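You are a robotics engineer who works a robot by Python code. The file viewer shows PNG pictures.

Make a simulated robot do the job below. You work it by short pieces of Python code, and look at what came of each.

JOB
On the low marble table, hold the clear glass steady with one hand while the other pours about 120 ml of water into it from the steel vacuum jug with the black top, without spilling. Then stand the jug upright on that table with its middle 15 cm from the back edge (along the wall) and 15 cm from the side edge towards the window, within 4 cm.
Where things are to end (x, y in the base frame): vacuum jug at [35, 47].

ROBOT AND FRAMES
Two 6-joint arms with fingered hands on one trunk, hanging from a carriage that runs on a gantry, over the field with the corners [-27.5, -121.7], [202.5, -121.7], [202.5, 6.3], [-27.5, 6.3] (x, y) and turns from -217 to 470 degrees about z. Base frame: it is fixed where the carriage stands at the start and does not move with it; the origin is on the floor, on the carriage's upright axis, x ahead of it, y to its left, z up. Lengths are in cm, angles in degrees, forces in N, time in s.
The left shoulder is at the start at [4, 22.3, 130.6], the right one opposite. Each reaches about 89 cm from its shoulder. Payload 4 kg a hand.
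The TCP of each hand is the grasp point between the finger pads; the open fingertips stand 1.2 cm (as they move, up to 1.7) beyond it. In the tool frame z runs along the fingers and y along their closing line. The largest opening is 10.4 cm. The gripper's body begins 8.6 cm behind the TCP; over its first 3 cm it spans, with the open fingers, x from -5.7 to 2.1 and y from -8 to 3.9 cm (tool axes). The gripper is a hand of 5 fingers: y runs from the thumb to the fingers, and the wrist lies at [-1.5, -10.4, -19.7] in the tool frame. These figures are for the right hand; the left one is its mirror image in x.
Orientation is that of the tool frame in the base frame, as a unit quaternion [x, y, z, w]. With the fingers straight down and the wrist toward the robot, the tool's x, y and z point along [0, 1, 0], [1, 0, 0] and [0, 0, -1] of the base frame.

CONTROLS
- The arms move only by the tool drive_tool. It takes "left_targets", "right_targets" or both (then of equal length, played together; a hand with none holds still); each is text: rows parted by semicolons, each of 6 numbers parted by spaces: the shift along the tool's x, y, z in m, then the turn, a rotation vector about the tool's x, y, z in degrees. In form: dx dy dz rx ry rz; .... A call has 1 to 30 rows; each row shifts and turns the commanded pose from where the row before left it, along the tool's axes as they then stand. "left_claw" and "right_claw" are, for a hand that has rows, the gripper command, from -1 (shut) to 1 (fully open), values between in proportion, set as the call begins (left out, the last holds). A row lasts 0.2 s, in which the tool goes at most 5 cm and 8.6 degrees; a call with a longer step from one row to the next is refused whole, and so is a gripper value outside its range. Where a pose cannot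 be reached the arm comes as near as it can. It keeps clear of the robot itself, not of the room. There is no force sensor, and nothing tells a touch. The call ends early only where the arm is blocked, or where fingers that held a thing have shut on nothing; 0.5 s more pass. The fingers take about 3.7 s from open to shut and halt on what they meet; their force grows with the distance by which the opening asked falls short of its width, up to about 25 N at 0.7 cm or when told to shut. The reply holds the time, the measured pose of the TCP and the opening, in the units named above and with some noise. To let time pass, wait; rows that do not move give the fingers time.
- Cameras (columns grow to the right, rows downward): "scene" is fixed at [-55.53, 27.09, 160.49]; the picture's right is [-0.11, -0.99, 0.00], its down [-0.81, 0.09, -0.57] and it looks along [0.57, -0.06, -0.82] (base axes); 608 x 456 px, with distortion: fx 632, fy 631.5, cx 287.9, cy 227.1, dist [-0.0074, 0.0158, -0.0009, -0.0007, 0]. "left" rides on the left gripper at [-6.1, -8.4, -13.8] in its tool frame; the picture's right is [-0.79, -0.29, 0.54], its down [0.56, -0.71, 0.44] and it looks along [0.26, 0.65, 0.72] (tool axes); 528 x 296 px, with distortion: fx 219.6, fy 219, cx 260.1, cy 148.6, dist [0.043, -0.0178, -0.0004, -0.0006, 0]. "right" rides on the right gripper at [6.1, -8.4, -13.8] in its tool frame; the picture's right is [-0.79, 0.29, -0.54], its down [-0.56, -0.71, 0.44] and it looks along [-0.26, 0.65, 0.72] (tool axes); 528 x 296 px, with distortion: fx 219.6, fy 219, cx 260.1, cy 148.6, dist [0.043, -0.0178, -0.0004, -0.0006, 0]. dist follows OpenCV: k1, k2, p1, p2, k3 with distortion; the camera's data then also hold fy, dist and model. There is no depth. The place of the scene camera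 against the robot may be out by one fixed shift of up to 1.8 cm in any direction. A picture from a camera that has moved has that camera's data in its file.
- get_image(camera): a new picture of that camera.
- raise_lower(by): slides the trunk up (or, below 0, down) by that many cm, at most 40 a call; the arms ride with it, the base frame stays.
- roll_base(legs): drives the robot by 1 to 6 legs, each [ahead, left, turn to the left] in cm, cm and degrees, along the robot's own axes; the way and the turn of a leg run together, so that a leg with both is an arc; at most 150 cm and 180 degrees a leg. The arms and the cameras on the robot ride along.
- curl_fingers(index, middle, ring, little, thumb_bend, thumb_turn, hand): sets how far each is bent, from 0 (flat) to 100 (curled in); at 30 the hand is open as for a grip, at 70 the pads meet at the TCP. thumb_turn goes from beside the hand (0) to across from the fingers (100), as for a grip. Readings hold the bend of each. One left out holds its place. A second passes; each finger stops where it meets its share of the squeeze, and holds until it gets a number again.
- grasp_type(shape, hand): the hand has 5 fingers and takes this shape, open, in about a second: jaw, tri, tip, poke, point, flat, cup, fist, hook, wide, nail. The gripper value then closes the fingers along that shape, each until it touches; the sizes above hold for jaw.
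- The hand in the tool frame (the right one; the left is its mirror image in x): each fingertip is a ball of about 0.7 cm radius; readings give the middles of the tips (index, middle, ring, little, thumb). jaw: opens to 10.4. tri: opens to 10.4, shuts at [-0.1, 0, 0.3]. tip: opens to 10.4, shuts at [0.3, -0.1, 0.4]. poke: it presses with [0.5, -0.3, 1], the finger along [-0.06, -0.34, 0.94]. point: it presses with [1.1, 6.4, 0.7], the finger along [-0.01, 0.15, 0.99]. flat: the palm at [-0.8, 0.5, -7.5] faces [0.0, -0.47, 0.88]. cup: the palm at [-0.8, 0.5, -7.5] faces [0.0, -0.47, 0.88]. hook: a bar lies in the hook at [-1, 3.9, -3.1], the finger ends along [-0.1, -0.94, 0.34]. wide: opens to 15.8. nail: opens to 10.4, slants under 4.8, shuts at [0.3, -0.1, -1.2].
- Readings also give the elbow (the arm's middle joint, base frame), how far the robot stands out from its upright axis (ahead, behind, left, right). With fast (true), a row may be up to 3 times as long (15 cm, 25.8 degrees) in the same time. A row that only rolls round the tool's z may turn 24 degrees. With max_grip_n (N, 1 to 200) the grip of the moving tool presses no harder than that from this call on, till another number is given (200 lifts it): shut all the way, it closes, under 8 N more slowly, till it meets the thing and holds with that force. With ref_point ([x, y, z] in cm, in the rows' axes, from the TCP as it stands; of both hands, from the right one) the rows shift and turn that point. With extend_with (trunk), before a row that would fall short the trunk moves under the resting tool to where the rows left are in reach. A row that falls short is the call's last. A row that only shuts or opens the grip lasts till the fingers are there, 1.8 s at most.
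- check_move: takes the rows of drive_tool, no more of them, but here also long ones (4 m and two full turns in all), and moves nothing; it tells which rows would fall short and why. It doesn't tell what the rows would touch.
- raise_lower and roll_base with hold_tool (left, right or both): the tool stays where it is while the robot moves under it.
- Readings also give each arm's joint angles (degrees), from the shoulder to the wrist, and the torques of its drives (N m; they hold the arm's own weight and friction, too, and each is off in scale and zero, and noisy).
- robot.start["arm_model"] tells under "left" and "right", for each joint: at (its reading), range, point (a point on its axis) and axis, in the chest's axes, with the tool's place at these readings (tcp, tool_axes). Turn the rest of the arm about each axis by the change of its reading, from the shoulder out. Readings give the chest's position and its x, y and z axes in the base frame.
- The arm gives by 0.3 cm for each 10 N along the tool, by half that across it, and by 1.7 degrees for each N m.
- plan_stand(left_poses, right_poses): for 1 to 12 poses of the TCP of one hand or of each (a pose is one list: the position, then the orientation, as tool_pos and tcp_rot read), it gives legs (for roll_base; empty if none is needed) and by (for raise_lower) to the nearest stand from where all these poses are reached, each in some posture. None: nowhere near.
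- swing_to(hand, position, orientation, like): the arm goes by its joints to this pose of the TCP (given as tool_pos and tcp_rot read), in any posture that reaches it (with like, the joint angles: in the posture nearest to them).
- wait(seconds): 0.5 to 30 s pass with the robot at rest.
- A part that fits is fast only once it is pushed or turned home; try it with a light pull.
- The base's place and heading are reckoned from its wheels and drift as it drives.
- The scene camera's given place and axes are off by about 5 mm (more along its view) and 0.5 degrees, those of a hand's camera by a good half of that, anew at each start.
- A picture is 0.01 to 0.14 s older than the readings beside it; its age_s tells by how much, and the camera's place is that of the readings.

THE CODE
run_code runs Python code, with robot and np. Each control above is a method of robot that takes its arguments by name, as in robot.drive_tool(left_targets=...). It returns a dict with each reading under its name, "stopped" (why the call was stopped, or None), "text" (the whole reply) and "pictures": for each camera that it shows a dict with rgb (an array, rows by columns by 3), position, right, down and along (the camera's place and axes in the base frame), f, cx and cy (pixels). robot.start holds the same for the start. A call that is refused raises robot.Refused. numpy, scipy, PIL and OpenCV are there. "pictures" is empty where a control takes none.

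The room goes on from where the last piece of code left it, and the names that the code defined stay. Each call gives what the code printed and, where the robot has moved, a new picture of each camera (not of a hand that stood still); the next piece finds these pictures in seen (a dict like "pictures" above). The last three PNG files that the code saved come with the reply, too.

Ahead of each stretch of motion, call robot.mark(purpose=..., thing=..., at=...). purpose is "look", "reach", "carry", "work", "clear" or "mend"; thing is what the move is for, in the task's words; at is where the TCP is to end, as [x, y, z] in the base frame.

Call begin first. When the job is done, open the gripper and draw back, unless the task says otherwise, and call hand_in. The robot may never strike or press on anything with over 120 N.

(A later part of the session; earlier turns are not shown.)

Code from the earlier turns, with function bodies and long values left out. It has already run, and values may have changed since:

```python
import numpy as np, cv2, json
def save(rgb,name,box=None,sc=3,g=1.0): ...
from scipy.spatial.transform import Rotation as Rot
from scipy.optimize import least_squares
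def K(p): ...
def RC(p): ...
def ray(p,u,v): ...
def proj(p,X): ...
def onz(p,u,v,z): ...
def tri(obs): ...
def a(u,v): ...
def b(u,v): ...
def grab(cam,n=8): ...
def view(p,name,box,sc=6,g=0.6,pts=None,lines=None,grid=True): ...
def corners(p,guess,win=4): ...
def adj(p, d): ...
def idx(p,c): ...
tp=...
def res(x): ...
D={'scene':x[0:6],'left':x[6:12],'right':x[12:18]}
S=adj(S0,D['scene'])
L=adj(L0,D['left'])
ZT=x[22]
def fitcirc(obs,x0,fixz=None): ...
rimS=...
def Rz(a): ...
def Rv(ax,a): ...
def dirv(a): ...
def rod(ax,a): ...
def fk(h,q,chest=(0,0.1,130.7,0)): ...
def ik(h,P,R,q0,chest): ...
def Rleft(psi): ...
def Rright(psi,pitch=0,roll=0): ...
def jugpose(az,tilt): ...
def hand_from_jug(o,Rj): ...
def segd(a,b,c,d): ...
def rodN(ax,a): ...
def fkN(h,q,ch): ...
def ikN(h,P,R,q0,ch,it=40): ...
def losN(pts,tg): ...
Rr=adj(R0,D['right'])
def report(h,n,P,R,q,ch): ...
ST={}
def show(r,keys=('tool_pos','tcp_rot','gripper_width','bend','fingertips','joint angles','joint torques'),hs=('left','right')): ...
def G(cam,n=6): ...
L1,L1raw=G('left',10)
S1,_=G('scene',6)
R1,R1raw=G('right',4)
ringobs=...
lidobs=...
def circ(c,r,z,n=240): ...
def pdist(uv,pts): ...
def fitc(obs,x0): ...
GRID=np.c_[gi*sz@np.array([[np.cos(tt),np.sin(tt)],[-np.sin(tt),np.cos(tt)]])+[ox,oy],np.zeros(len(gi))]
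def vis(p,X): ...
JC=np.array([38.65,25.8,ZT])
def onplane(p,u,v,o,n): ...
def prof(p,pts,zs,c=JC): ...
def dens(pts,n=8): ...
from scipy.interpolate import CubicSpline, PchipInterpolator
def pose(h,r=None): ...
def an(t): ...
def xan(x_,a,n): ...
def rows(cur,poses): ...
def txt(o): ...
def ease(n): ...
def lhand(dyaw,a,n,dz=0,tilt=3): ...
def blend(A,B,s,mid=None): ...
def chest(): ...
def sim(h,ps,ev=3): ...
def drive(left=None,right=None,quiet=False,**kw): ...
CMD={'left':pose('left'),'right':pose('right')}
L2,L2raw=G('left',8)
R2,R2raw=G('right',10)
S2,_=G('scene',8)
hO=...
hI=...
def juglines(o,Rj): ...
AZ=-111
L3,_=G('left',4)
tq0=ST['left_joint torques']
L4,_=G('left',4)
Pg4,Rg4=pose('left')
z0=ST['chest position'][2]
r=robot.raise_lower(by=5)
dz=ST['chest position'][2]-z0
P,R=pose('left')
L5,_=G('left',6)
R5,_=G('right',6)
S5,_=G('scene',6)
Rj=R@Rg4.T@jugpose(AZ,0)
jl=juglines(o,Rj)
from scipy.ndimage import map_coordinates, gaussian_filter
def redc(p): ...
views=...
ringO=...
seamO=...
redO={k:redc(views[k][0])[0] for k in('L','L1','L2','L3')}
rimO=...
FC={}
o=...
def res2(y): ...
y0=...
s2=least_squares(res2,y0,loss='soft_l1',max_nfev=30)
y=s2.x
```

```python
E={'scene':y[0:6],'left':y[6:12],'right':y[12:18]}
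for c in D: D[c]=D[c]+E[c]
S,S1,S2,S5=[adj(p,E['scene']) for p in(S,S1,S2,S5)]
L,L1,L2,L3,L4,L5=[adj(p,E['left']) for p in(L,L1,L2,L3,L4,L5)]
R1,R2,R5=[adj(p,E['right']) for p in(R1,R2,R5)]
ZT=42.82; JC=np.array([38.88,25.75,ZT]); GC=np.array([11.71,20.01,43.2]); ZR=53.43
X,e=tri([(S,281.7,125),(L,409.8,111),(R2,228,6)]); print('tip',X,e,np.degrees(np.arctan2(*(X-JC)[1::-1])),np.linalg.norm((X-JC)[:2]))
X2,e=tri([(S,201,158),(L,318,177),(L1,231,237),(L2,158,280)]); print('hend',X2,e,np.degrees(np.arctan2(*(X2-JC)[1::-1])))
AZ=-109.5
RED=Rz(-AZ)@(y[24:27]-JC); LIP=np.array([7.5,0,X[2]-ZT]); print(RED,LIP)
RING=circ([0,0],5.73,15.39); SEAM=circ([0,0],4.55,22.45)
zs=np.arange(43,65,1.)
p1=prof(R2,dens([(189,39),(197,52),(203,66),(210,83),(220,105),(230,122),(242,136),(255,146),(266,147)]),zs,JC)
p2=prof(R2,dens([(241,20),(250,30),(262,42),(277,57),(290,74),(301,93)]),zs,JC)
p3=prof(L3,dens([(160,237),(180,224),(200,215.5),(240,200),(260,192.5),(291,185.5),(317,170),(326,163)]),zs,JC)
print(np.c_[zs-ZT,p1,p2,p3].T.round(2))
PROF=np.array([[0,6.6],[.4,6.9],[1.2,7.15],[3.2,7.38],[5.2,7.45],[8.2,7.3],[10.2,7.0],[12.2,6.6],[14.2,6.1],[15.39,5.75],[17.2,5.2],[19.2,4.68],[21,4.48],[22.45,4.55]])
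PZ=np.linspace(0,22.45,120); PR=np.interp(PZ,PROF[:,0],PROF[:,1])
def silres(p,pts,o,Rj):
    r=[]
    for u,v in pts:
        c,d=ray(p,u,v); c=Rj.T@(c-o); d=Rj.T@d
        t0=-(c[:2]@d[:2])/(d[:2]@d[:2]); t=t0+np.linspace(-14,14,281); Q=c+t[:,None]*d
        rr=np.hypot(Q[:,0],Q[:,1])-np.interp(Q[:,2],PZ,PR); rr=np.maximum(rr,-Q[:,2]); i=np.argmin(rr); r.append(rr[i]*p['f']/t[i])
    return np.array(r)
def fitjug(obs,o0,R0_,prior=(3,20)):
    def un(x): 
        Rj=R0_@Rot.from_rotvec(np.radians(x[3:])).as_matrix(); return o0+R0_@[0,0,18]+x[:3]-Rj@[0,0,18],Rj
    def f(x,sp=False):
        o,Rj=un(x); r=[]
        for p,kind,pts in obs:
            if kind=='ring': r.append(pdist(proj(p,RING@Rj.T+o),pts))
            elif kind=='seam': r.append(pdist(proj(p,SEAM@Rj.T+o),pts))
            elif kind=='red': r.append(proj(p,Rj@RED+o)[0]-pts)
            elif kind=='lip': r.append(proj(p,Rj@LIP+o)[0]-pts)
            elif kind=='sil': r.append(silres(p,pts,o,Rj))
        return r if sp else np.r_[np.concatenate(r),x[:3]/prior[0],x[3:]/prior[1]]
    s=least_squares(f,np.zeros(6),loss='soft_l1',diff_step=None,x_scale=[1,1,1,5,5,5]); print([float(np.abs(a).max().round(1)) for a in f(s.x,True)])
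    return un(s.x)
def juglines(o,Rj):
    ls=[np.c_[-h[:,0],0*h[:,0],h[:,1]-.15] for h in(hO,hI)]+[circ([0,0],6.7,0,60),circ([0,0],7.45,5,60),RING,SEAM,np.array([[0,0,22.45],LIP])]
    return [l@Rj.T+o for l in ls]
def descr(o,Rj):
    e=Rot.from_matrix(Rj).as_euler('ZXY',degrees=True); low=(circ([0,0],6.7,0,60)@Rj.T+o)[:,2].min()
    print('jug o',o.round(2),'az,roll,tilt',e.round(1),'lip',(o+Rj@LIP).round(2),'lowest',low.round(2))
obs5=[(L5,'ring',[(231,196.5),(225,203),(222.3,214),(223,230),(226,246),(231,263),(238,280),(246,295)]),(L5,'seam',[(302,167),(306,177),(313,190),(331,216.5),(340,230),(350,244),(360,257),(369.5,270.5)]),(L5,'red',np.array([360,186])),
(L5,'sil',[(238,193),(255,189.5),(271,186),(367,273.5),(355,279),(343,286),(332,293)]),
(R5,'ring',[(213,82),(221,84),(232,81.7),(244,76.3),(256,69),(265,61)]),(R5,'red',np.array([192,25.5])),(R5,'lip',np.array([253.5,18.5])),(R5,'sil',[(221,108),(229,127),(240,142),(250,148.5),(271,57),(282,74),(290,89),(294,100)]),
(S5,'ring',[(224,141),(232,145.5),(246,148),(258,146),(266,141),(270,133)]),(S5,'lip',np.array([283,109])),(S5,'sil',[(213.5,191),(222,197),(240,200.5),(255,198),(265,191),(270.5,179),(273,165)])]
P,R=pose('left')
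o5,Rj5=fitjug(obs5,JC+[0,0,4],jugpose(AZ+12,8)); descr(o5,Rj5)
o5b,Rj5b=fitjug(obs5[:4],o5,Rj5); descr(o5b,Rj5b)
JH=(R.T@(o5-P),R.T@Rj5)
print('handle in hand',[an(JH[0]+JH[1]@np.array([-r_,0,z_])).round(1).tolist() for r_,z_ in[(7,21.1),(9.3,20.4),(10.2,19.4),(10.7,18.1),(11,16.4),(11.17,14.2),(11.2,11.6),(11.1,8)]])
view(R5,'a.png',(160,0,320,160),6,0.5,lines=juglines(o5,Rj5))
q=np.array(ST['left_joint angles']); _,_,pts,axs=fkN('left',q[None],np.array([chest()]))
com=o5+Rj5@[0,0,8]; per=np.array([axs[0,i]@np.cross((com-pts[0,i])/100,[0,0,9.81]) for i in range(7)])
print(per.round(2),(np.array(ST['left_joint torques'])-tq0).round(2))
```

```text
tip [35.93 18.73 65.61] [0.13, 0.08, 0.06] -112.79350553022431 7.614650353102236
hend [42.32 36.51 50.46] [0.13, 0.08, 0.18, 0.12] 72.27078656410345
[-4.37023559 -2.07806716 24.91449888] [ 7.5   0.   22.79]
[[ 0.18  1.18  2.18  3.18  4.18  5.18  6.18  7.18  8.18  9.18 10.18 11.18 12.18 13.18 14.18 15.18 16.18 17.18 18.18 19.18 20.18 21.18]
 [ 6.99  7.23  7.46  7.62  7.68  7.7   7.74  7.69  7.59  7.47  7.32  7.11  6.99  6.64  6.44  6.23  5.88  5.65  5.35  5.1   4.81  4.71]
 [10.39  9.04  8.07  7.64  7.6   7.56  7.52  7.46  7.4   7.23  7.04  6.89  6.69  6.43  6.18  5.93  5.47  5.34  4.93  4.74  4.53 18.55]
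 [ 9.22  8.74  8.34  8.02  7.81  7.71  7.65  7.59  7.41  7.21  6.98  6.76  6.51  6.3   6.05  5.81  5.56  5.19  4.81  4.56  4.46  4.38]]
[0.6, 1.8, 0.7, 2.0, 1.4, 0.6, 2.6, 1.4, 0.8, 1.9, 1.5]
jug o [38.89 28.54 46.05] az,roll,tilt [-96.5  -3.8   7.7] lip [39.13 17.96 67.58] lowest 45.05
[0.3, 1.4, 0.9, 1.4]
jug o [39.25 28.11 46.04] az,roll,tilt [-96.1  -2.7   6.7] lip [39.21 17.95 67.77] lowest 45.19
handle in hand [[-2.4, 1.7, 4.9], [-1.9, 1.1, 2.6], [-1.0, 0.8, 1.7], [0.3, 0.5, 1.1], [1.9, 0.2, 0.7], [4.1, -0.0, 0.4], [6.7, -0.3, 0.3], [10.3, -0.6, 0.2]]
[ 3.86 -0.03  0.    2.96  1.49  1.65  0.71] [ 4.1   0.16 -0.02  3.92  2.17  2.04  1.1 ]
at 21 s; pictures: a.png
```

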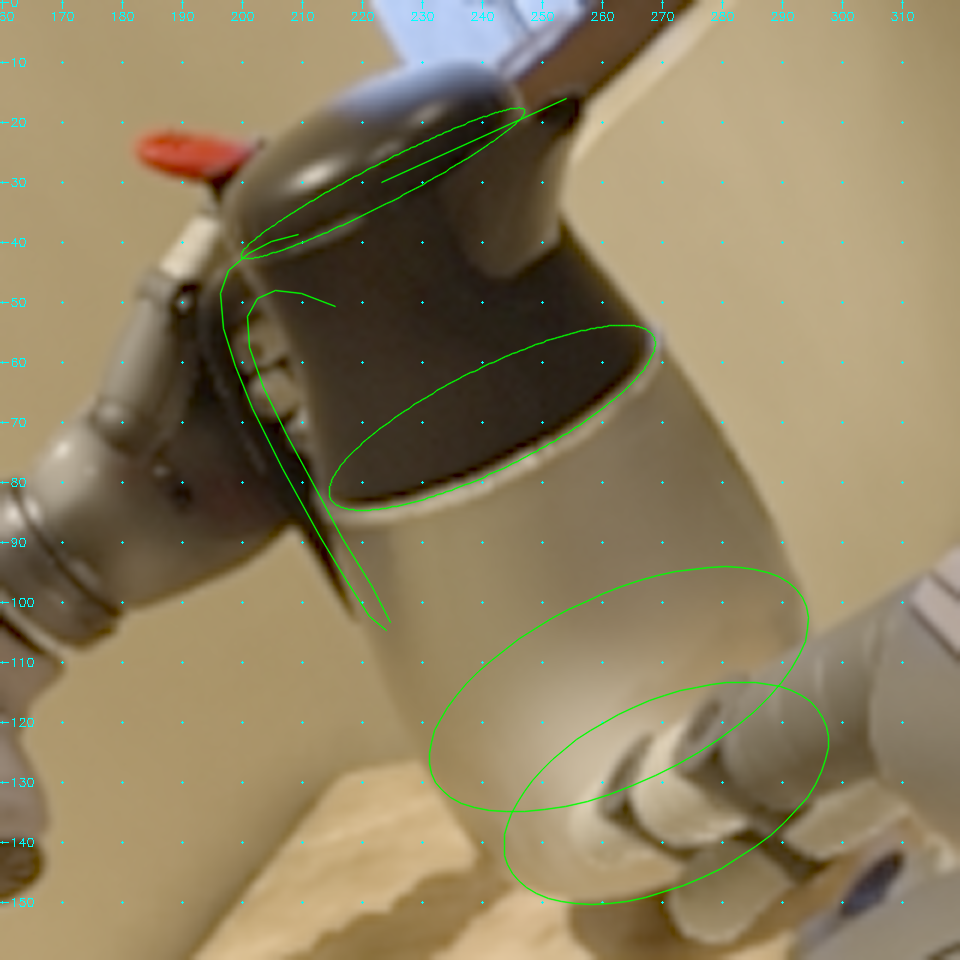

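```python
PROF[:,1]+=np.where(PROF[:,0]<15,0.12,0); PR=np.interp(PZ,PROF[:,0],PROF[:,1])
# re-express jug frame so x runs to the measured spout
dA=-2.3; RED=Rz(-dA)@RED; LIP=np.array([7.6,0,22.5])
o5,Rj5=fitjug(obs5,o5,Rj5@Rz(dA)); descr(o5,Rj5); P,R=pose('left'); JH=(R.T@(o5-P),R.T@Rj5)
def handfor(lip,az,tilt,roll=0):
    Rj=Rot.from_euler('ZXY',[az,roll,tilt],degrees=True).as_matrix(); o=np.array(lip)-Rj@LIP
    R=Rj@JH[1].T; return o-R@JH[0],R
def jugof(P,R): return P+R@JH[0],R@JH[1]
SURF=np.concatenate([circ([0,0],r_,z_,48) for z_,r_ in zip(PZ[::4],PR[::4])]+[np.linspace([4.7,0,18.3],LIP,8)])
def clear(P,R):
    o,Rj=jugof(P,R); W=SURF@Rj.T+o; rr=np.linalg.norm(W[:,:2]-GC[:2],axis=1)
    return round(W[:,2].min(),1),round(np.hypot(np.maximum(rr-3.7,0),np.maximum(W[:,2]-ZR,0)).min(),1)
# retained volume against tilt for guessed cavities
g=np.mgrid[-8:8:.25,-8:8:.25,0:22.4:.25].reshape(3,-1).T+.125
for wall in(.3,1.0):
    C=g[(np.hypot(g[:,0],g[:,1])<np.interp(g[:,2],PZ,PR)-wall)&(g[:,2]>wall+.3)]
    for nm,pt in(('lip',LIP),('neck',np.array([4.5-wall,0,21]))):
        print(wall,nm,round(len(C)/64),[(t,int(((C-pt)@jugpose(0,t)[2]<0).sum()/64)) for t in range(40,100,5)])
print('inner bottom',[ (z,fitcirc([(R2,[(211.5,255),(213.5,246),(218,238),(225,231.5),(233,228.3)])],[11.7,20,2.6,z],z)[0]) for z in(43.2,43.7,44.2)])
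PAZ=-110
def lipz(t): return max(46.7+22.5*np.cos(np.radians(t))-.7*np.sin(np.radians(t)),56.2)
q=np.array(ST['left_joint angles'])
for t,bk in((20,6),(35,3),(45,1.5),(55,1.5),(65,1.5),(75,1.5),(85,1.5),(95,1.5)):
    H=handfor(np.r_[GC[:2],lipz(t)]-bk*dirv(PAZ),PAZ,t); q=report('left',f'{t} {clear(*H)}',*H,q,chest())
RG=Rright(100,25,-15); PG=np.r_[GC[:2],48.3]
report('right','glass',PG,RG,ST['right_joint angles'],chest())
Pr,Rr_=pose('right')
view(R5,'a.png',(150,90,400,296),4,0.7,lines=[(circ(GC,r_,z_)-PG)@RG@Rr_.T+Pr for r_,z_ in((3.62,ZR),(3.05,48.8),(2.85,46.5),(2.76,43.2))],pts=np.array([[0,-3.9,.5]])@Rr_.T+Pr)
```

```text
[0.7, 2.0, 0.2, 1.5, 1.4, 0.3, 0.5, 1.0, 0.7, 0.3, 1.2]
jug o [38.97 28.54 46.07] az,roll,tilt [-98.3  -3.8   7.5] lip [38.86 17.97 67.33] lowest 45.08
0.3 lip 2653 [(40, 2190), (45, 2042), (50, 1850), (55, 1594), (60, 1279), (65, 959), (70, 666), (75, 410), (80, 199), (85, 50), (90, 0), (95, 0)]
0.3 neck 2653 [(40, 2311), (45, 2240), (50, 2127), (55, 1982), (60, 1785), (65, 1532), (70, 1262), (75, 999), (80, 748), (85, 514), (90, 296), (95, 132)]
1.0 lip 2006 [(40, 1678), (45, 1566), (50, 1417), (55, 1214), (60, 957), (65, 696), (70, 460), (75, 257), (80, 102), (85, 10), (90, 0), (95, 0)]
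1.0 neck 2006 [(40, 1803), (45, 1750), (50, 1695), (55, 1604), (60, 1475), (65, 1293), (70, 1079), (75, 861), (80, 649), (85, 452), (90, 272), (95, 120)]
inner bottom [(43.2, array([11.94, 20.86,  2.59, 43.2 ])), (43.7, array([11.83, 20.31,  2.53, 43.7 ])), (44.2, array([11.72, 19.76,  2.47, 44.2 ]))]
20 (np.float64(46.8), np.float64(7.4)) [-29.  34.   0.  66. -37.  77. 117.] e [0.] m [37.] elb [-11.  47.  90.] fe [ 6. 56. 66.] wr [10. 58. 70.] los [19.]
35 (np.float64(46.8), np.float64(6.8)) [-41.  37.   0.  85. -39.  58. 108.] e [0.] m [25.] elb [-16.  48.  94.] fe [ 4. 52. 70.] wr [ 9. 53. 75.] los [19.]
45 (np.float64(46.8), np.float64(5.9)) [-46.  36.   0.  93. -43.  47. 103.] e [0.] m [20.] elb [-18.  48.  95.] fe [ 3. 49. 72.] wr [ 7. 50. 77.] los [19.]
55 (np.float64(46.8), np.float64(5.6)) [-48.  35.   0.  98. -48.  39.  99.] e [0.] m [18.] elb [-19.  47.  95.] fe [ 2. 47. 73.] wr [ 6. 47. 78.] los [18.]
65 (np.float64(47.4), np.float64(2.8)) [-51.  31.   0. 102. -57.  31.  96.] e [0.] m [15.] elb [-21.  46.  95.] fe [ 1. 44. 74.] wr [ 5. 44. 78.] los [17.]
75 (np.float64(51.0), np.float64(2.8)) [-55.  30.   0. 111. -69.  21.  98.] e [0.] m [11.] elb [-23.  45.  97.] fe [ 0. 41. 76.] wr [ 4. 40. 81.] los [16.]
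85 (np.float64(54.6), np.float64(2.8)) [-58.  27.   0. 117. -90.  15. 109.] e [0.] m [8.] elb [-24.  43.  98.] fe [-0. 38. 78.] wr [ 2. 36. 83.] los [15.]
95 (np.float64(56.2), np.float64(2.8)) [ -59.   31.    0.  128. -149.   14.  163.] e [0.] m [7.] elb [-24.  46.  99.] fe [ 2. 37. 83.] wr [ 1. 31. 85.] los [13.]
glass [-10. -13.   0.  41.  99. -57. -89.] e [0.] m [10.] elb [-3. -9. 83.] fe [11. -3. 56.] wr [ 6. -1. 53.] los [22.]
at 21 s; pictures: a.png
```

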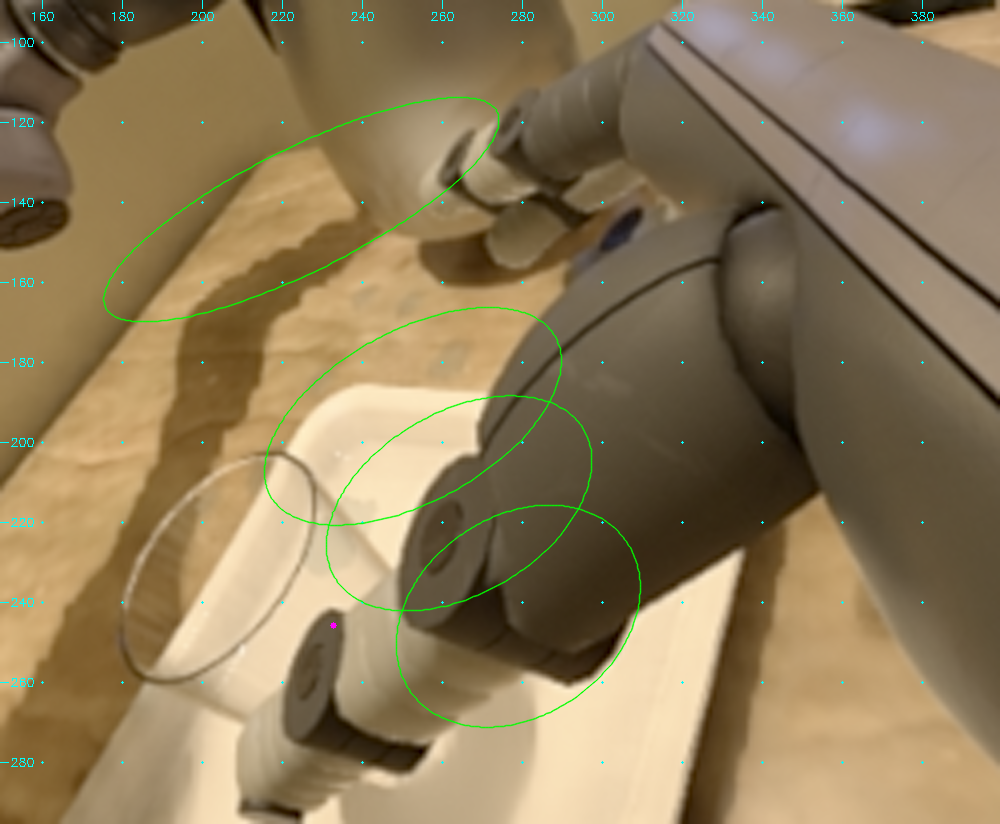

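```python
PAZ=-118
q=np.array(ST['left_joint angles'])
for t,bk in((45,1.5),(55,1.5),(65,1.5),(75,1.5),(85,1.5),(95,1.5)):
    H=handfor(np.r_[GC[:2],lipz(t)]-bk*dirv(PAZ),PAZ,t); q=report('left',f'{t} {clear(*H)}',*H,q,chest())
def jstate(PR_):
    o,Rj=jugof(*PR_); e=Rot.from_matrix(Rj).as_euler('ZXY',degrees=True); return np.r_[o+Rj@LIP,e[0],e[2],e[1]]
def jpath(kn,ts,s):
    f=PchipInterpolator(ts,np.array([jstate(CMD['left'])]+list(kn),float)); return [handfor(v[:3],*v[3:]) for v in f(s)]
pl=jpath([[29,18.5,68.6,-100,13,-2],[17,19.5,68.2,-104,24,0]],[0,.45,1],ease(20))
pr=blend(CMD['right'],(PG,RG),ease(20),mid=[12.8,13.5,50.8])
sim('left',pl,4); sim('right',pr,5); print([clear(*p) for p in pl[::3]])
c=robot.check_move(left_targets=txt(rows(CMD['left'],pl)),right_targets=txt(rows(CMD['right'],pr)))['text']; print(c)
wy=max((P+R@[1.5,-10.4,-19.7])[1] for P,R in pl); print(wy)
if c.startswith('every row') and wy<53:
    robot.mark(purpose='reach',thing='clear glass',at=PG.round(1).tolist())
    r=drive(pl,pr)
    print([an(t).round(1).tolist() for t in r['left_fingertips']])
    L6,_=G('left',6); R6,_=G('right',8); S6,_=G('scene',6)
    gl=[circ(GC,3.62,ZR),circ(GC,2.76,43.2)]
    view(L6,'a.png',(130,100,450,296),4,0.45,lines=juglines(*jugof(*pose('left'))))
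    view(R6,'b.png',(150,90,340,296),5,0.7,lines=gl)
    print(redc(L5),redc(L6))
```

```text
45 (np.float64(46.8), np.float64(5.9)) [-38.  36.   0.  90. -52.  55. 110.] e [0.] m [28.] elb [-15.  48.  93.] fe [ 8. 50. 72.] wr [12. 50. 77.] los [19.]
55 (np.float64(46.8), np.float64(5.6)) [-42.  36.   0.  95. -57.  46. 105.] e [0.] m [24.] elb [-16.  48.  94.] fe [ 6. 48. 73.] wr [10. 48. 78.] los [19.]
65 (np.float64(47.4), np.float64(2.8)) [-45.  33.   0. 100. -64.  38. 101.] e [0.] m [21.] elb [-18.  47.  94.] fe [ 5. 45. 73.] wr [ 9. 45. 78.] los [18.]
75 (np.float64(51.0), np.float64(2.8)) [-50.  33.   0. 109. -74.  28. 102.] e [0.] m [16.] elb [-20.  46.  96.] fe [ 3. 43. 76.] wr [ 7. 41. 81.] los [17.]
85 (np.float64(54.6), np.float64(2.8)) [-54.  30.   0. 116. -90.  21. 108.] e [0.] m [12.] elb [-22.  45.  97.] fe [ 2. 40. 78.] wr [ 5. 37. 83.] los [16.]
95 (np.float64(56.2), np.float64(2.8)) [ -57.   27.    0.  122. -114.   17.  119.] e [0.] m [9.] elb [-24.  43.  97.] fe [ 1. 37. 81.] wr [ 2. 33. 85.] los [14.]
3 [39. 30. 66.] [  2.  18.   0.  43. -48.  70. 131.] e [0.] m [28.] elb [ 4. 38. 84.] fe [23. 46. 61.] wr [27. 49. 65.] los [20.]
7 [34. 31. 67.] [-10.  21.   0.  58. -46.  66. 131.] e [0.] m [41.] elb [-3. 40. 84.] fe [19. 47. 63.] wr [22. 49. 67.] los [18.]
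11 [28. 31. 69.] [-22.  25.   0.  71. -43.  63. 126.] e [0.] m [44.] elb [-9. 42. 86.] fe [13. 48. 65.] wr [16. 50. 69.] los [17.]
15 [23. 31. 70.] [-32.  29.   0.  80. -40.  60. 120.] e [0.] m [34.] elb [-13.  44.  89.] fe [ 8. 48. 67.] wr [12. 51. 72.] los [17.]
19 [21. 31. 70.] [-36.  30.   0.  83. -38.  59. 117.] e [0.] m [30.] elb [-15.  45.  91.] fe [ 6. 49. 68.] wr [10. 51. 73.] los [18.]
max step 0.0157 1.5
4 [13. 10. 57.] [-32. -10.   0.  93.  79. -58. -41.] e [0.] m [13.] elb [-16. -11.  86.] fe [ 10. -10.  68.] wr [  7. -11.  63.] los [32.]
9 [13. 14. 52.] [-25. -12.   0.  74.  86. -57. -59.] e [0.] m [11.] elb [-11. -10.  85.] fe [10. -8. 62.] wr [ 6. -7. 58.] los [28.]
14 [12. 18. 49.] [-16. -13.   0.  53.  94. -56. -79.] e [0.] m [10.] elb [-6. -9. 83.] fe [11. -5. 58.] wr [ 6. -3. 54.] los [23.]
19 [12. 20. 48.] [-10. -13.   0.  41.  99. -57. -89.] e [0.] m [10.] elb [-3. -9. 83.] fe [11. -3. 56.] wr [ 6. -1. 53.] los [22.]
max step 0.0128 1.1
[(np.float64(45.1), np.float64(17.2)), (np.float64(45.6), np.float64(15.5)), (np.float64(46.4), np.float64(12.5)), (np.float64(47.0), np.float64(9.1)), (np.float64(47.4), np.float64(6.4)), (np.float64(47.8), np.float64(5.0)), (np.float64(48.0), np.float64(4.4))]
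right hand would fall short: row 4, 5, 6, 7, 8, 9, 10, 11, 12, 13, 14, 15, 16, 17, 18 (row 4: the arm would meet the robot's body; short by 0.4 cm and 0.0 degrees; no clear posture reaches the last pose from here; with extend_with the robot looks for a place from which the rows are in reach)
left fingertips at the last pose, as now bent (base frame): [[20.6, 35.7, 71.8], [21.1, 36.9, 70.5], [21.2, 37.2, 68.8], [22.2, 36.9, 67.0], [25.4, 34.3, 75.7]]
right fingertips at the last pose, as now bent (base frame): [[16.5, 22.3, 50.3], [17.3, 21.7, 48.5], [18.0, 20.6, 46.8], [18.7, 18.0, 45.4], [6.0, 18.6, 46.7]]
50.7925531338355
at 21 s; pictures: scene
```

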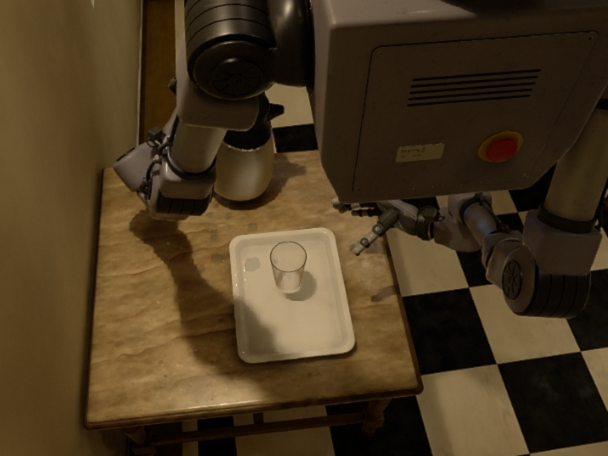

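```python
HP=np.array([[-5.5,5.5,-1.8],[-5,3.2,-1.2],[-4.6,1.3,-1.2],[0,-5.9,.2],[-5.1,2,-8],[-4.6,-2,-10.5],[-3.8,-5,-13]])
for psi in(70,85,100,115,130):
  for pt,ro in((25,-25),(20,-15),(20,-22),(25,-32),(16,-15)):
    R=Rright(psi,pt,ro); report('right',f'{psi} {pt} {ro} {((HP@R.T+PG)[:,2]-.7).min().round(1)}',PG,R,ST['right_joint angles'],chest())
```

```text
70 25 -25 44.8 [  -4.  -13.    0.    9.  145.  -70. -134.] e [1.99] m [-6.] elb [ 1. -9. 83.] fe [ 0. -2. 53.] wr [-3.  3. 53.] los [20.]
70 20 -15 44.2 [  -1.  -13.    0.    2.  148.  -72. -126.] e [2.46] m [-13.] elb [ 2. -9. 83.] fe [-1. -2. 53.] wr [-4.  3. 54.] los [20.]
70 20 -22 44.5 [  -1.  -13.    0.    2.  146.  -74. -131.] e [3.09] m [-13.] elb [ 2. -9. 83.] fe [ 0. -2. 53.] wr [-3.  3. 54.] los [21.]
70 25 -32 44.7 [  -4.  -12.    0.   11.  141.  -72. -137.] e [2.48] m [-4.] elb [ 0. -9. 83.] fe [ 1. -3. 52.] wr [-3.  2. 53.] los [21.]
70 16 -15 44.0 [  -8.  -13.    0.   16.  145.  -67. -120.] e [3.07] m [1.] elb [-2. -9. 83.] fe [-0. -2. 53.] wr [-4.  3. 53.] los [21.]
85 25 -25 44.8 [  -1.  -12.    0.   14.  126.  -66. -121.] e [0.69] m [-1.] elb [  2. -10.  83.] fe [ 6. -4. 53.] wr [ 1.  0. 52.] los [21.]
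85 20 -15 44.2 [ -11.  -12.    0.   33.  123.  -59. -104.] e [1.31] m [11.] elb [-4. -9. 83.] fe [ 5. -3. 54.] wr [ 0.  1. 53.] los [21.]
85 20 -22 44.5 [ -11.  -12.    0.   33.  122.  -62. -109.] e [2.09] m [11.] elb [ -3. -10.  83.] fe [ 6. -4. 54.] wr [ 1. -0. 52.] los [22.]
85 25 -32 44.7 [  -6.  -12.    0.   25.  121.  -66. -120.] e [1.3] m [10.] elb [ -0. -10.  83.] fe [ 7. -4. 53.] wr [ 2. -0. 52.] los [22.]
85 16 -15 44.0 [  -8.  -12.    0.   27.  126.  -63. -105.] e [2.19] m [11.] elb [ -2. -10.  83.] fe [ 5. -4. 53.] wr [ 0.  0. 52.] los [22.]
100 25 -25 44.8 [   1.  -12.    0.   21.  106.  -65. -107.] e [0.3] m [6.] elb [  3. -10.  83.] fe [12. -4. 54.] wr [ 7. -2. 52.] los [22.]
100 20 -15 44.2 [ -3. -12.   0.  27. 107. -62. -95.] e [0.55] m [11.] elb [  1. -10.  83.] fe [11. -4. 54.] wr [ 6. -1. 52.] los [22.]
100 20 -22 44.5 [  -1.  -11.    0.   25.  107.  -66. -101.] e [1.33] m [10.] elb [  2. -10.  83.] fe [12. -4. 54.] wr [ 6. -2. 52.] los [23.]
100 25 -32 44.7 [  -3.  -12.    0.   31.  102.  -67. -106.] e [1.24] m [11.] elb [  1. -10.  83.] fe [13. -4. 54.] wr [ 7. -2. 52.] los [23.]
100 16 -15 44.0 [ -9. -12.   0.  39. 104. -61. -87.] e [2.04] m [11.] elb [ -2. -10.  83.] fe [11. -4. 55.] wr [ 6. -2. 52.] los [23.]
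115 25 -25 44.8 [  1. -13.   0.  32.  87. -68. -92.] e [0.99] m [10.] elb [ 3. -9. 83.] fe [17. -3. 56.] wr [12. -3. 53.] los [23.]
115 20 -15 44.2 [  8. -12.   0.  15.  94. -66. -92.] e [0.99] m [0.] elb [  8. -10.  84.] fe [17. -3. 55.] wr [11. -3. 52.] los [23.]
115 20 -22 44.5 [  9. -12.   0.  13.  95. -70. -98.] e [1.89] m [-2.] elb [  8. -10.  84.] fe [17. -4. 55.] wr [12. -3. 52.] los [23.]
115 25 -32 44.7 [   5.  -12.    0.   25.   88.  -71. -100.] e [1.59] m [10.] elb [ 6. -9. 83.] fe [18. -3. 56.] wr [13. -3. 52.] los [23.]
115 16 -15 44.0 [  8. -11.   0.  14.  96. -69. -91.] e [2.02] m [-1.] elb [  8. -10.  84.] fe [17. -4. 54.] wr [11. -3. 52.] los [23.]
130 25 -25 44.8 [ 17. -14.   0.   9.  78. -71. -96.] e [2.27] m [-6.] elb [12. -9. 85.] fe [23. -1. 57.] wr [17. -2. 54.] los [24.]
130 20 -15 44.2 [ 16. -13.   0.   9.  80. -69. -87.] e [2.2] m [-6.] elb [12. -9. 85.] fe [22. -2. 57.] wr [16. -3. 54.] los [24.]
130 20 -22 44.5 [ 13. -13.   0.  16.  79. -73. -88.] e [2.87] m [1.] elb [10. -9. 84.] fe [22. -2. 57.] wr [17. -3. 54.] los [24.]
130 25 -32 44.7 [  9. -14.   0.  25.  73. -77. -93.] e [2.84] m [9.] elb [ 8. -8. 84.] fe [23. -1. 58.] wr [18. -2. 54.] los [24.]
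130 16 -15 44.0 [ 12. -13.   0.  16.  80. -72. -81.] e [2.92] m [1.] elb [10. -9. 84.] fe [22. -2. 56.] wr [16. -3. 53.] los [24.]
at 21 s; pictures: none, as the robot has not moved
```

```python
for nm,P,R in [('a',PG,Rright(100,25,-15)),('b',PG-[0,1,0],Rright(100,25,-15)),('c',PG-[0,2,0],Rright(100,25,-15)),('d',PG-[0,3,0],Rright(100,25,-15)),('e',PG-[0,4,0],Rright(100,25,-15))]:
    report('right',nm,P,R,ST['right_joint angles'],chest())
    print('   ',robot.check_move(right_targets=txt(rows(CMD['right'],[(P,R)])))['text'].split('\n')[0])
for ch in[(-4,5.9,116.5,10),(-4,5.9,116.5,15),(-8,5.9,116.5,10),(-8,5.9,116.5,13),(-11,5.9,116.5,10)]:
    print(ch)
    report('right','glass',PG,RG,ST['right_joint angles'],ch)
    report('right','glass110',PG,Rright(108,27,-15),ST['right_joint angles'],ch)
    q=np.array(ST['left_joint angles'])
    for t in(45,70,90):
        H=handfor(np.r_[GC[:2],lipz(t)]-1.5*dirv(PAZ),PAZ,t); q=report('left',f'{t}',*H,q,ch)
    Rj=jugpose(-15,0); report('left','place',*handfor(np.array([35,47,ZT])+Rj@LIP,-15,0),[-20,30,0,70,70,60,60],ch)
```

```text
a [-10. -13.   0.  41.  99. -57. -89.] e [0.] m [10.] elb [-3. -9. 83.] fe [11. -3. 56.] wr [ 6. -1. 53.] los [22.]
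    right hand would fall short: row 1 (row 1: the arm would meet the robot's body; short by 16.3 cm and 15.0 degrees; no clear posture reaches the last pose from here; with extend_with the robot looks for a place from which the rows are in reach)
b [-11. -13.   0.  44.  99. -57. -87.] e [0.] m [10.] elb [-4. -9. 83.] fe [11. -4. 56.] wr [ 6. -2. 53.] los [23.]
    right hand would fall short: row 1 (row 1: the arm would meet the robot's body; short by 15.5 cm and 14.0 degrees; no clear posture reaches the last pose from here; with extend_with the robot looks for a place from which the rows are in reach)
c [-12. -12.   0.  46.  98. -58. -86.] e [0.] m [11.] elb [ -4. -10.  83.] fe [11. -5. 56.] wr [ 6. -3. 53.] los [24.]
    right hand would fall short: row 1 (row 1: the arm would meet the robot's body; short by 14.7 cm and 14.0 degrees; no clear posture reaches the last pose from here; with extend_with the robot looks for a place from which the rows are in reach)
d [-13. -11.   0.  47.  98. -59. -85.] e [0.] m [12.] elb [ -5. -10.  83.] fe [11. -6. 56.] wr [ 6. -4. 53.] los [25.]
    right hand would fall short: row 1 (row 1: the arm would meet the robot's body; short by 14.0 cm and 14.0 degrees; another posture of the arm reaches the last pose; with extend_with the robot looks for a place from which the rows are in reach)
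e [-13. -10.   0.  49.  98. -59. -84.] e [0.] m [13.] elb [ -5. -11.  83.] fe [11. -7. 56.] wr [ 6. -5. 53.] los [26.]
    right hand would fall short: row 1 (row 1: the arm would meet the robot's body; short by 12.4 cm and 13.0 degrees; another posture of the arm reaches the last pose; with extend_with the robot looks for a place from which the rows are in reach)
(-4, 5.9, 116.5, 10)
glass [-13. -11.   0.  45. 110. -55. -91.] e [0.] m [12.] elb [ -2. -10.  83.] fe [11. -3. 56.] wr [ 6. -1. 53.] los [22.]
glass110 [-13. -11.   0.  51.  97. -55. -82.] e [0.] m [12.] elb [-2. -9. 83.] fe [14. -2. 57.] wr [ 8. -1. 54.] los [22.]
45 [-25.  30.   0.  86. -70.  66. 121.] e [0.] m [41.] elb [-16.  44.  88.] fe [ 9. 51. 71.] wr [12. 50. 77.] los [15.]
70 [-36.  28.   0. 102. -86.  47. 113.] e [0.] m [30.] elb [-22.  42.  90.] fe [ 5. 45. 75.] wr [ 8. 43. 80.] los [14.]
90 [ -46.   24.    0.  118. -111.   35.  117.] e [0.] m [20.] elb [-26.  39.  92.] fe [ 2. 39. 80.] wr [ 3. 35. 84.] los [11.]
place [-10.   2.   0.  61.  37.  51.  64.] e [0.] m [25.] elb [-7. 29. 82.] fe [15. 34. 60.] wr [12. 38. 58.] los [7.]
(-4, 5.9, 116.5, 15)
glass [-14. -10.   0.  46. 117. -54. -94.] e [0.] m [13.] elb [ -1. -10.  83.] fe [11. -3. 55.] wr [ 6. -1. 53.] los [22.]
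glass110 [-15. -10.   0.  52. 103. -54. -84.] e [0.] m [13.] elb [ -1. -10.  83.] fe [14. -2. 57.] wr [ 8. -1. 54.] los [22.]
45 [-18.  26.   0.  83. -77.  72. 124.] e [0.] m [43.] elb [-16.  41.  86.] fe [ 9. 51. 71.] wr [12. 50. 77.] los [14.]
70 [-30.  25.   0. 101. -93.  54. 116.] e [0.] m [36.] elb [-22.  39.  88.] fe [ 5. 45. 75.] wr [ 8. 43. 80.] los [11.]
90 [ -41.   20.    0.  118. -114.   43.  115.] e [0.] m [25.] elb [-27.  35.  90.] fe [ 2. 39. 80.] wr [ 3. 35. 84.] los [9.]
place [-6. -0.  0. 57. 30. 50. 67.] e [0.] m [23.] elb [-6. 28. 82.] fe [15. 34. 60.] wr [12. 38. 58.] los [6.]
(-8, 5.9, 116.5, 10)
glass [ -9. -10.   0.  43. 110. -54. -88.] e [0.] m [13.] elb [ -3. -10.  83.] fe [11. -3. 56.] wr [ 6. -1. 53.] los [22.]
glass110 [ -8. -11.   0.  48.  97. -55. -80.] e [0.] m [12.] elb [-3. -9. 83.] fe [13. -2. 57.] wr [ 8. -1. 54.] los [22.]
45 [-18.  27.   0.  82. -74.  68. 124.] e [0.] m [47.] elb [-17.  43.  86.] fe [ 9. 51. 71.] wr [12. 50. 77.] los [14.]
70 [-28.  26.   0.  99. -91.  51. 118.] e [0.] m [38.] elb [-22.  41.  88.] fe [ 5. 45. 75.] wr [ 8. 43. 80.] los [12.]
90 [ -38.   22.    0.  117. -116.   41.  122.] e [0.] m [27.] elb [-27.  38.  89.] fe [ 2. 39. 80.] wr [ 3. 35. 84.] los [10.]
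place [-4.  1.  0. 56. 37. 51. 63.] e [0.] m [24.] elb [-7. 30. 82.] fe [15. 34. 61.] wr [12. 38. 58.] los [7.]
(-8, 5.9, 116.5, 13)
glass [-10.  -9.   0.  44. 113. -53. -89.] e [0.] m [14.] elb [ -3. -10.  83.] fe [11. -3. 56.] wr [ 6. -1. 53.] los [22.]
glass110 [ -9. -10.   0.  50. 100. -54. -80.] e [0.] m [13.] elb [ -3. -10.  83.] fe [13. -2. 57.] wr [ 8. -1. 54.] los [22.]
45 [-14.  25.   0.  80. -78.  72. 125.] e [0.] m [43.] elb [-17.  42.  85.] fe [ 9. 51. 71.] wr [12. 50. 77.] los [13.]
70 [-25.  23.   0.  98. -95.  55. 119.] e [0.] m [41.] elb [-22.  39.  87.] fe [ 6. 45. 75.] wr [ 8. 43. 80.] los [11.]
90 [ -35.   19.    0.  116. -117.   45.  120.] e [0.] m [28.] elb [-27.  36.  88.] fe [ 2. 39. 80.] wr [ 3. 35. 84.] los [9.]
place [-1. -0.  0. 53. 33. 51. 65.] e [0.] m [23.] elb [-7. 29. 82.] fe [15. 34. 60.] wr [12. 38. 58.] los [7.]
(-11, 5.9, 116.5, 10)
glass [ -5.  -9.   0.  40. 110. -53. -87.] e [0.] m [14.] elb [ -4. -10.  82.] fe [11. -3. 56.] wr [ 6. -1. 53.] los [22.]
glass110 [ -4. -10.   0.  44.  98. -55. -79.] e [0.] m [13.] elb [-3. -9. 82.] fe [13. -2. 57.] wr [ 8. -1. 54.] los [22.]
45 [-12.  25.   0.  78. -77.  70. 126.] e [0.] m [45.] elb [-17.  42.  85.] fe [ 9. 51. 71.] wr [12. 50. 77.] los [13.]
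70 [-23.  24.   0.  96. -94.  53. 121.] e [0.] m [43.] elb [-23.  41.  86.] fe [ 6. 45. 75.] wr [ 8. 43. 80.] los [11.]
90 [ -32.   20.    0.  115. -119.   44.  125.] e [0.] m [29.] elb [-27.  37.  87.] fe [ 3. 39. 80.] wr [ 3. 35. 84.] los [9.]
place [ 2.  1.  0. 50. 36. 52. 63.] e [0.] m [24.] elb [-7. 30. 82.] fe [15. 34. 61.] wr [12. 38. 58.] los [7.]
at 21 s; pictures: scene
```

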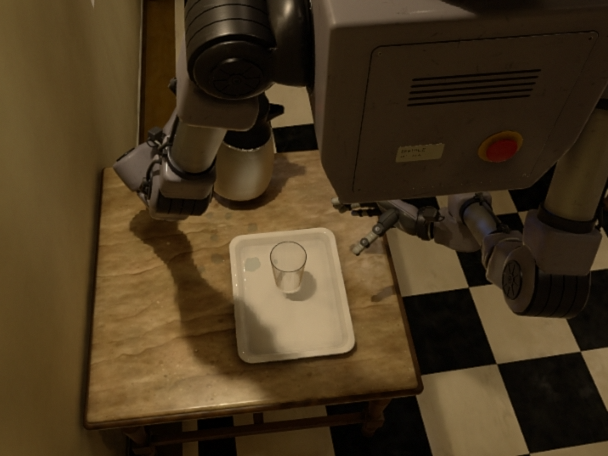

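```python
pl=jpath([[30,18.5,68.8,-100,12,-2],[18,19.5,68.6,-104,22,0]],[0,.45,1],ease(18))
robot.mark(purpose='carry',thing='vacuum jug',at=pl[-1][0].round(1).tolist())
r=drive(pl)
print([an(t).round(1).tolist() for t in r['left_fingertips']])
L6,_=G('left',3); print(redc(L5),redc(L6))
if not r['stopped'] and np.linalg.norm(redc(L5)[0]-redc(L6)[0])<10:
    robot.mark(purpose='reach',thing='clear glass',at=PG.round(1).tolist())
    r=robot.roll_base(legs=[[-8.8,0.9,11]],hold_tool='both'); show(r); print(r['text'][-300:])
    for h in CMD:
        P,R=pose(h); print(h,(P-CMD[h][0]).round(2),np.degrees(Rot.from_matrix(R@CMD[h][1].T).as_rotvec()).round(2))
L6,_=G('left',6); R6,_=G('right',8); S6,_=G('scene',6); print(redc(L6))
gl=[circ(GC,3.62,ZR),circ(GC,2.76,43.2)]
view(L6,'a.png',(130,100,450,296),4,0.45,lines=juglines(*jugof(*pose('left'))))
view(R6,'b.png',(0,20,330,296),4,0.7,lines=gl+juglines(*jugof(*pose('left'))))
```

```text
t 26.3 stopped None chest [-4.04, 5.49, 116.49] [-4.25, 5.51, -0.1]
left {'tool_pos': [22.04, 31.5, 69.7], 'tcp_rot': [0.598, 0.526, -0.382, 0.469], 'gripper_width': 0.27, 'bend': [96.0, 100.0, 100.0, 89.0, 81.0, 14.0], 'fingertips': [[-0.65, -0.58, -5.25], [1.03, -0.21, -5.9], [2.66, -0.15, -6.21], [4.39, -0.07, -5.62], [-3.91, 5.31, -4.3]], 'joint angles': [-33.0, 29.7, 0.0, 80.4, -39.0, 61.3, 119.3], 'joint torques': [2.23, 7.7, 0.22, 8.68, 2.37, 2.49, 0.82]}
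left err [ 0.1   0.   -0.12] [-0.09  0.1  -0.06]
[[-0.6, 0.1, 2.5], [1.0, 0.1, 1.7], [2.7, 0.0, 1.4], [4.4, 0.4, 1.9], [-3.9, 5.7, 0.6]]
(array([363.4, 183.6]), np.int32(1166)) (array([376.7, 188.1]), np.int32(1392))
(array([376.6, 188.2]), np.int32(1403))
at 26 s; pictures: scene, left, a.png, b.png
```

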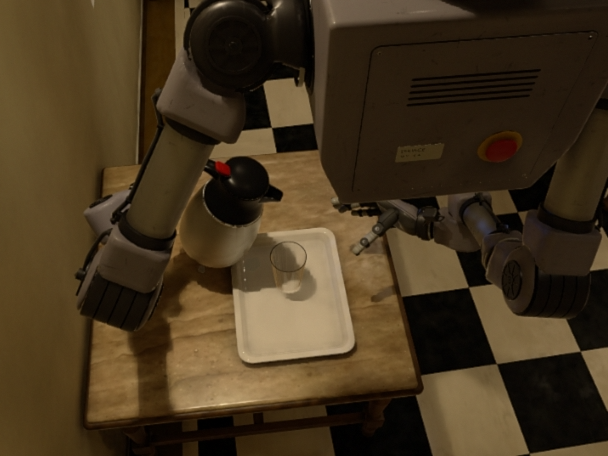

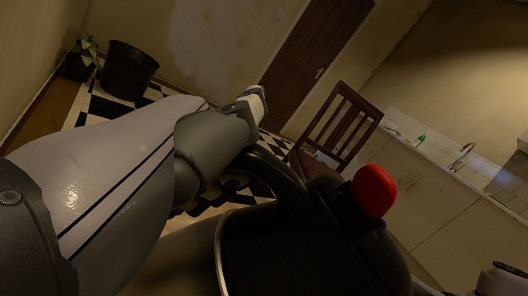

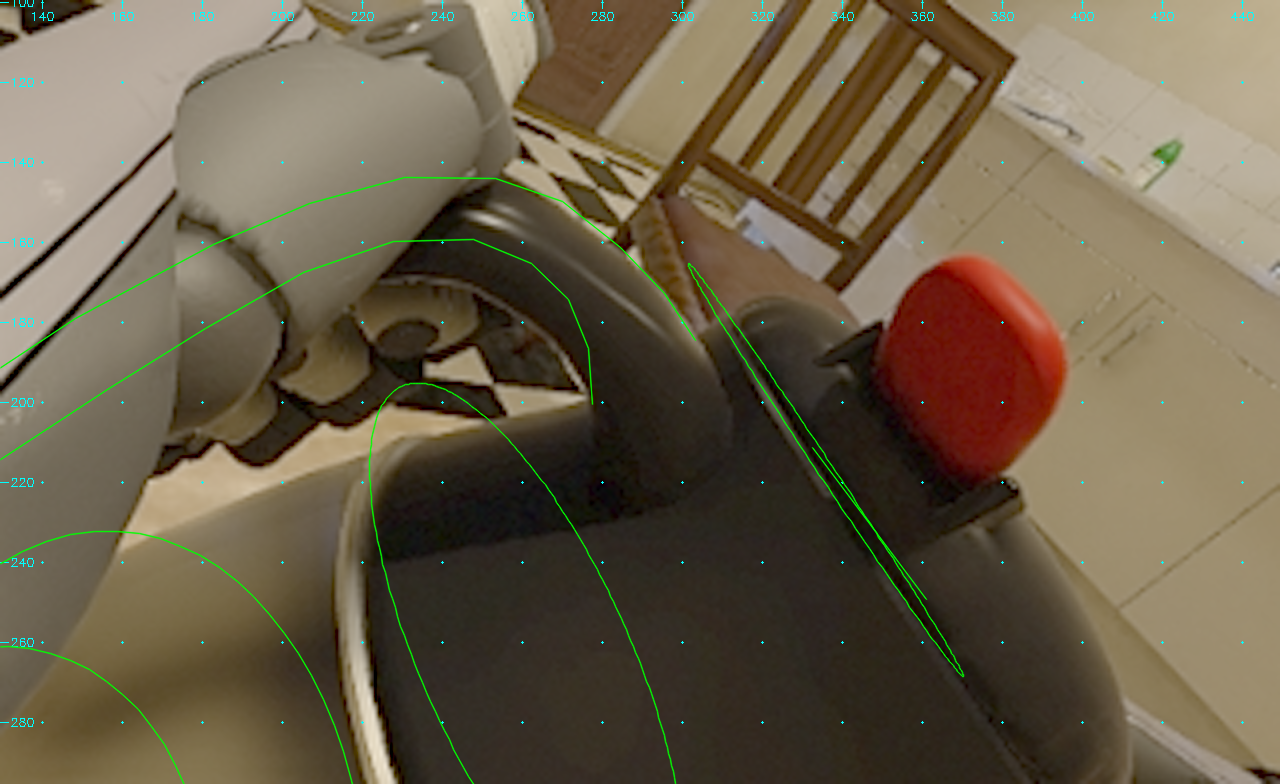

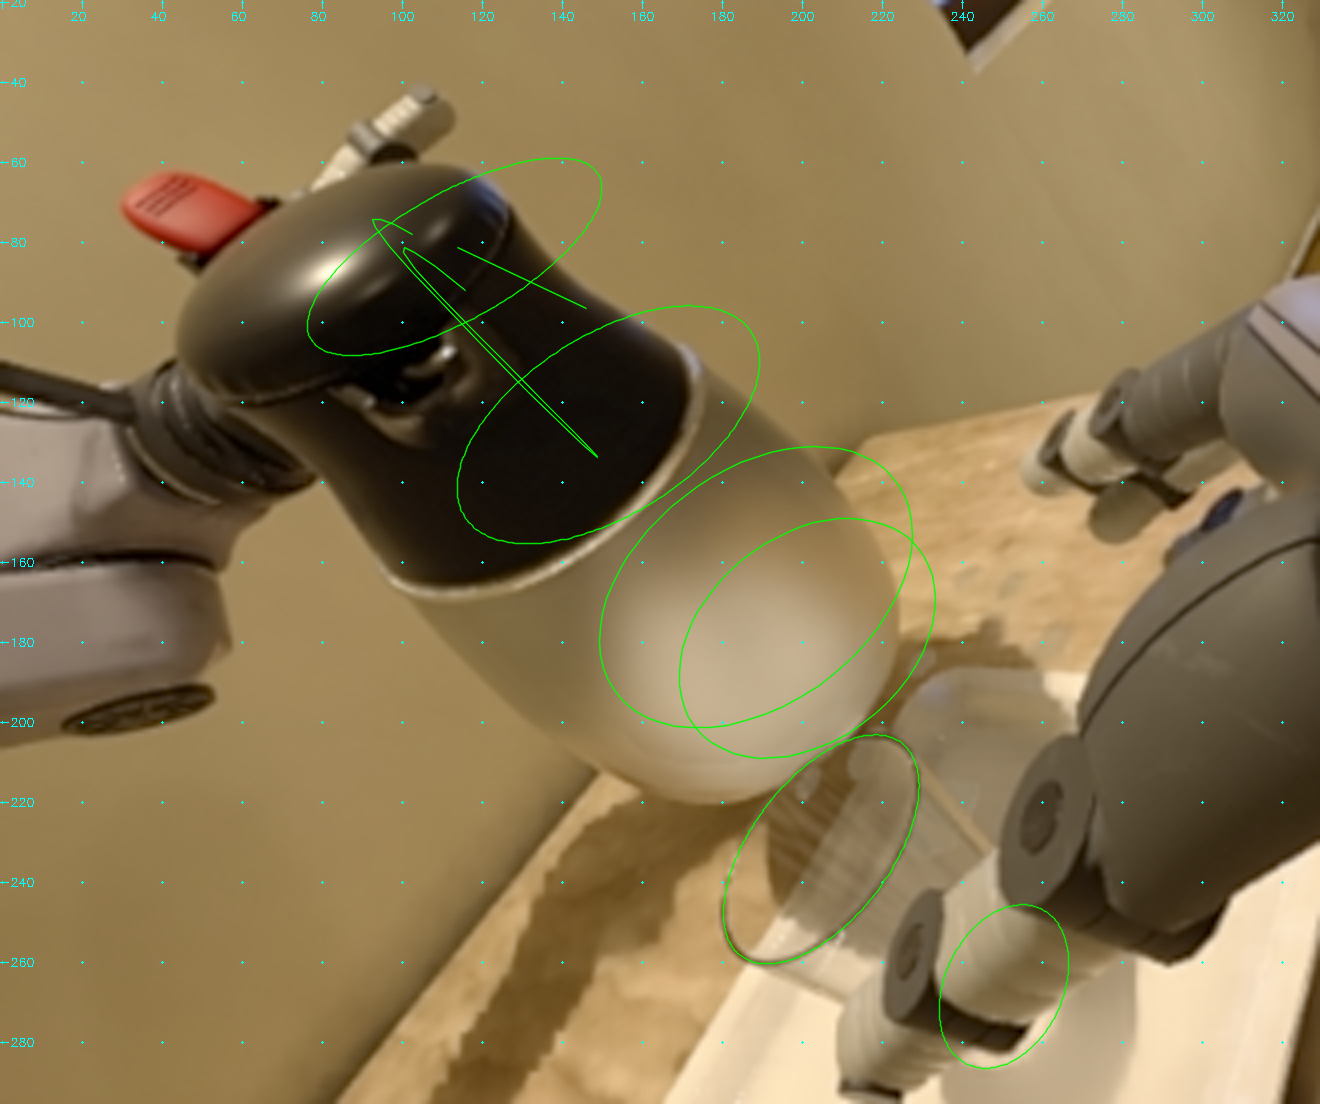

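```python
view(L6,'a.png',(150,130,420,296),5,0.35)
view(R6,'b.png',(20,50,240,230),5,0.5)
view(S6,'c.png',(170,145,310,280),7,0.5)
```

```text
at 26 s; pictures: a.png, b.png, c.png
```

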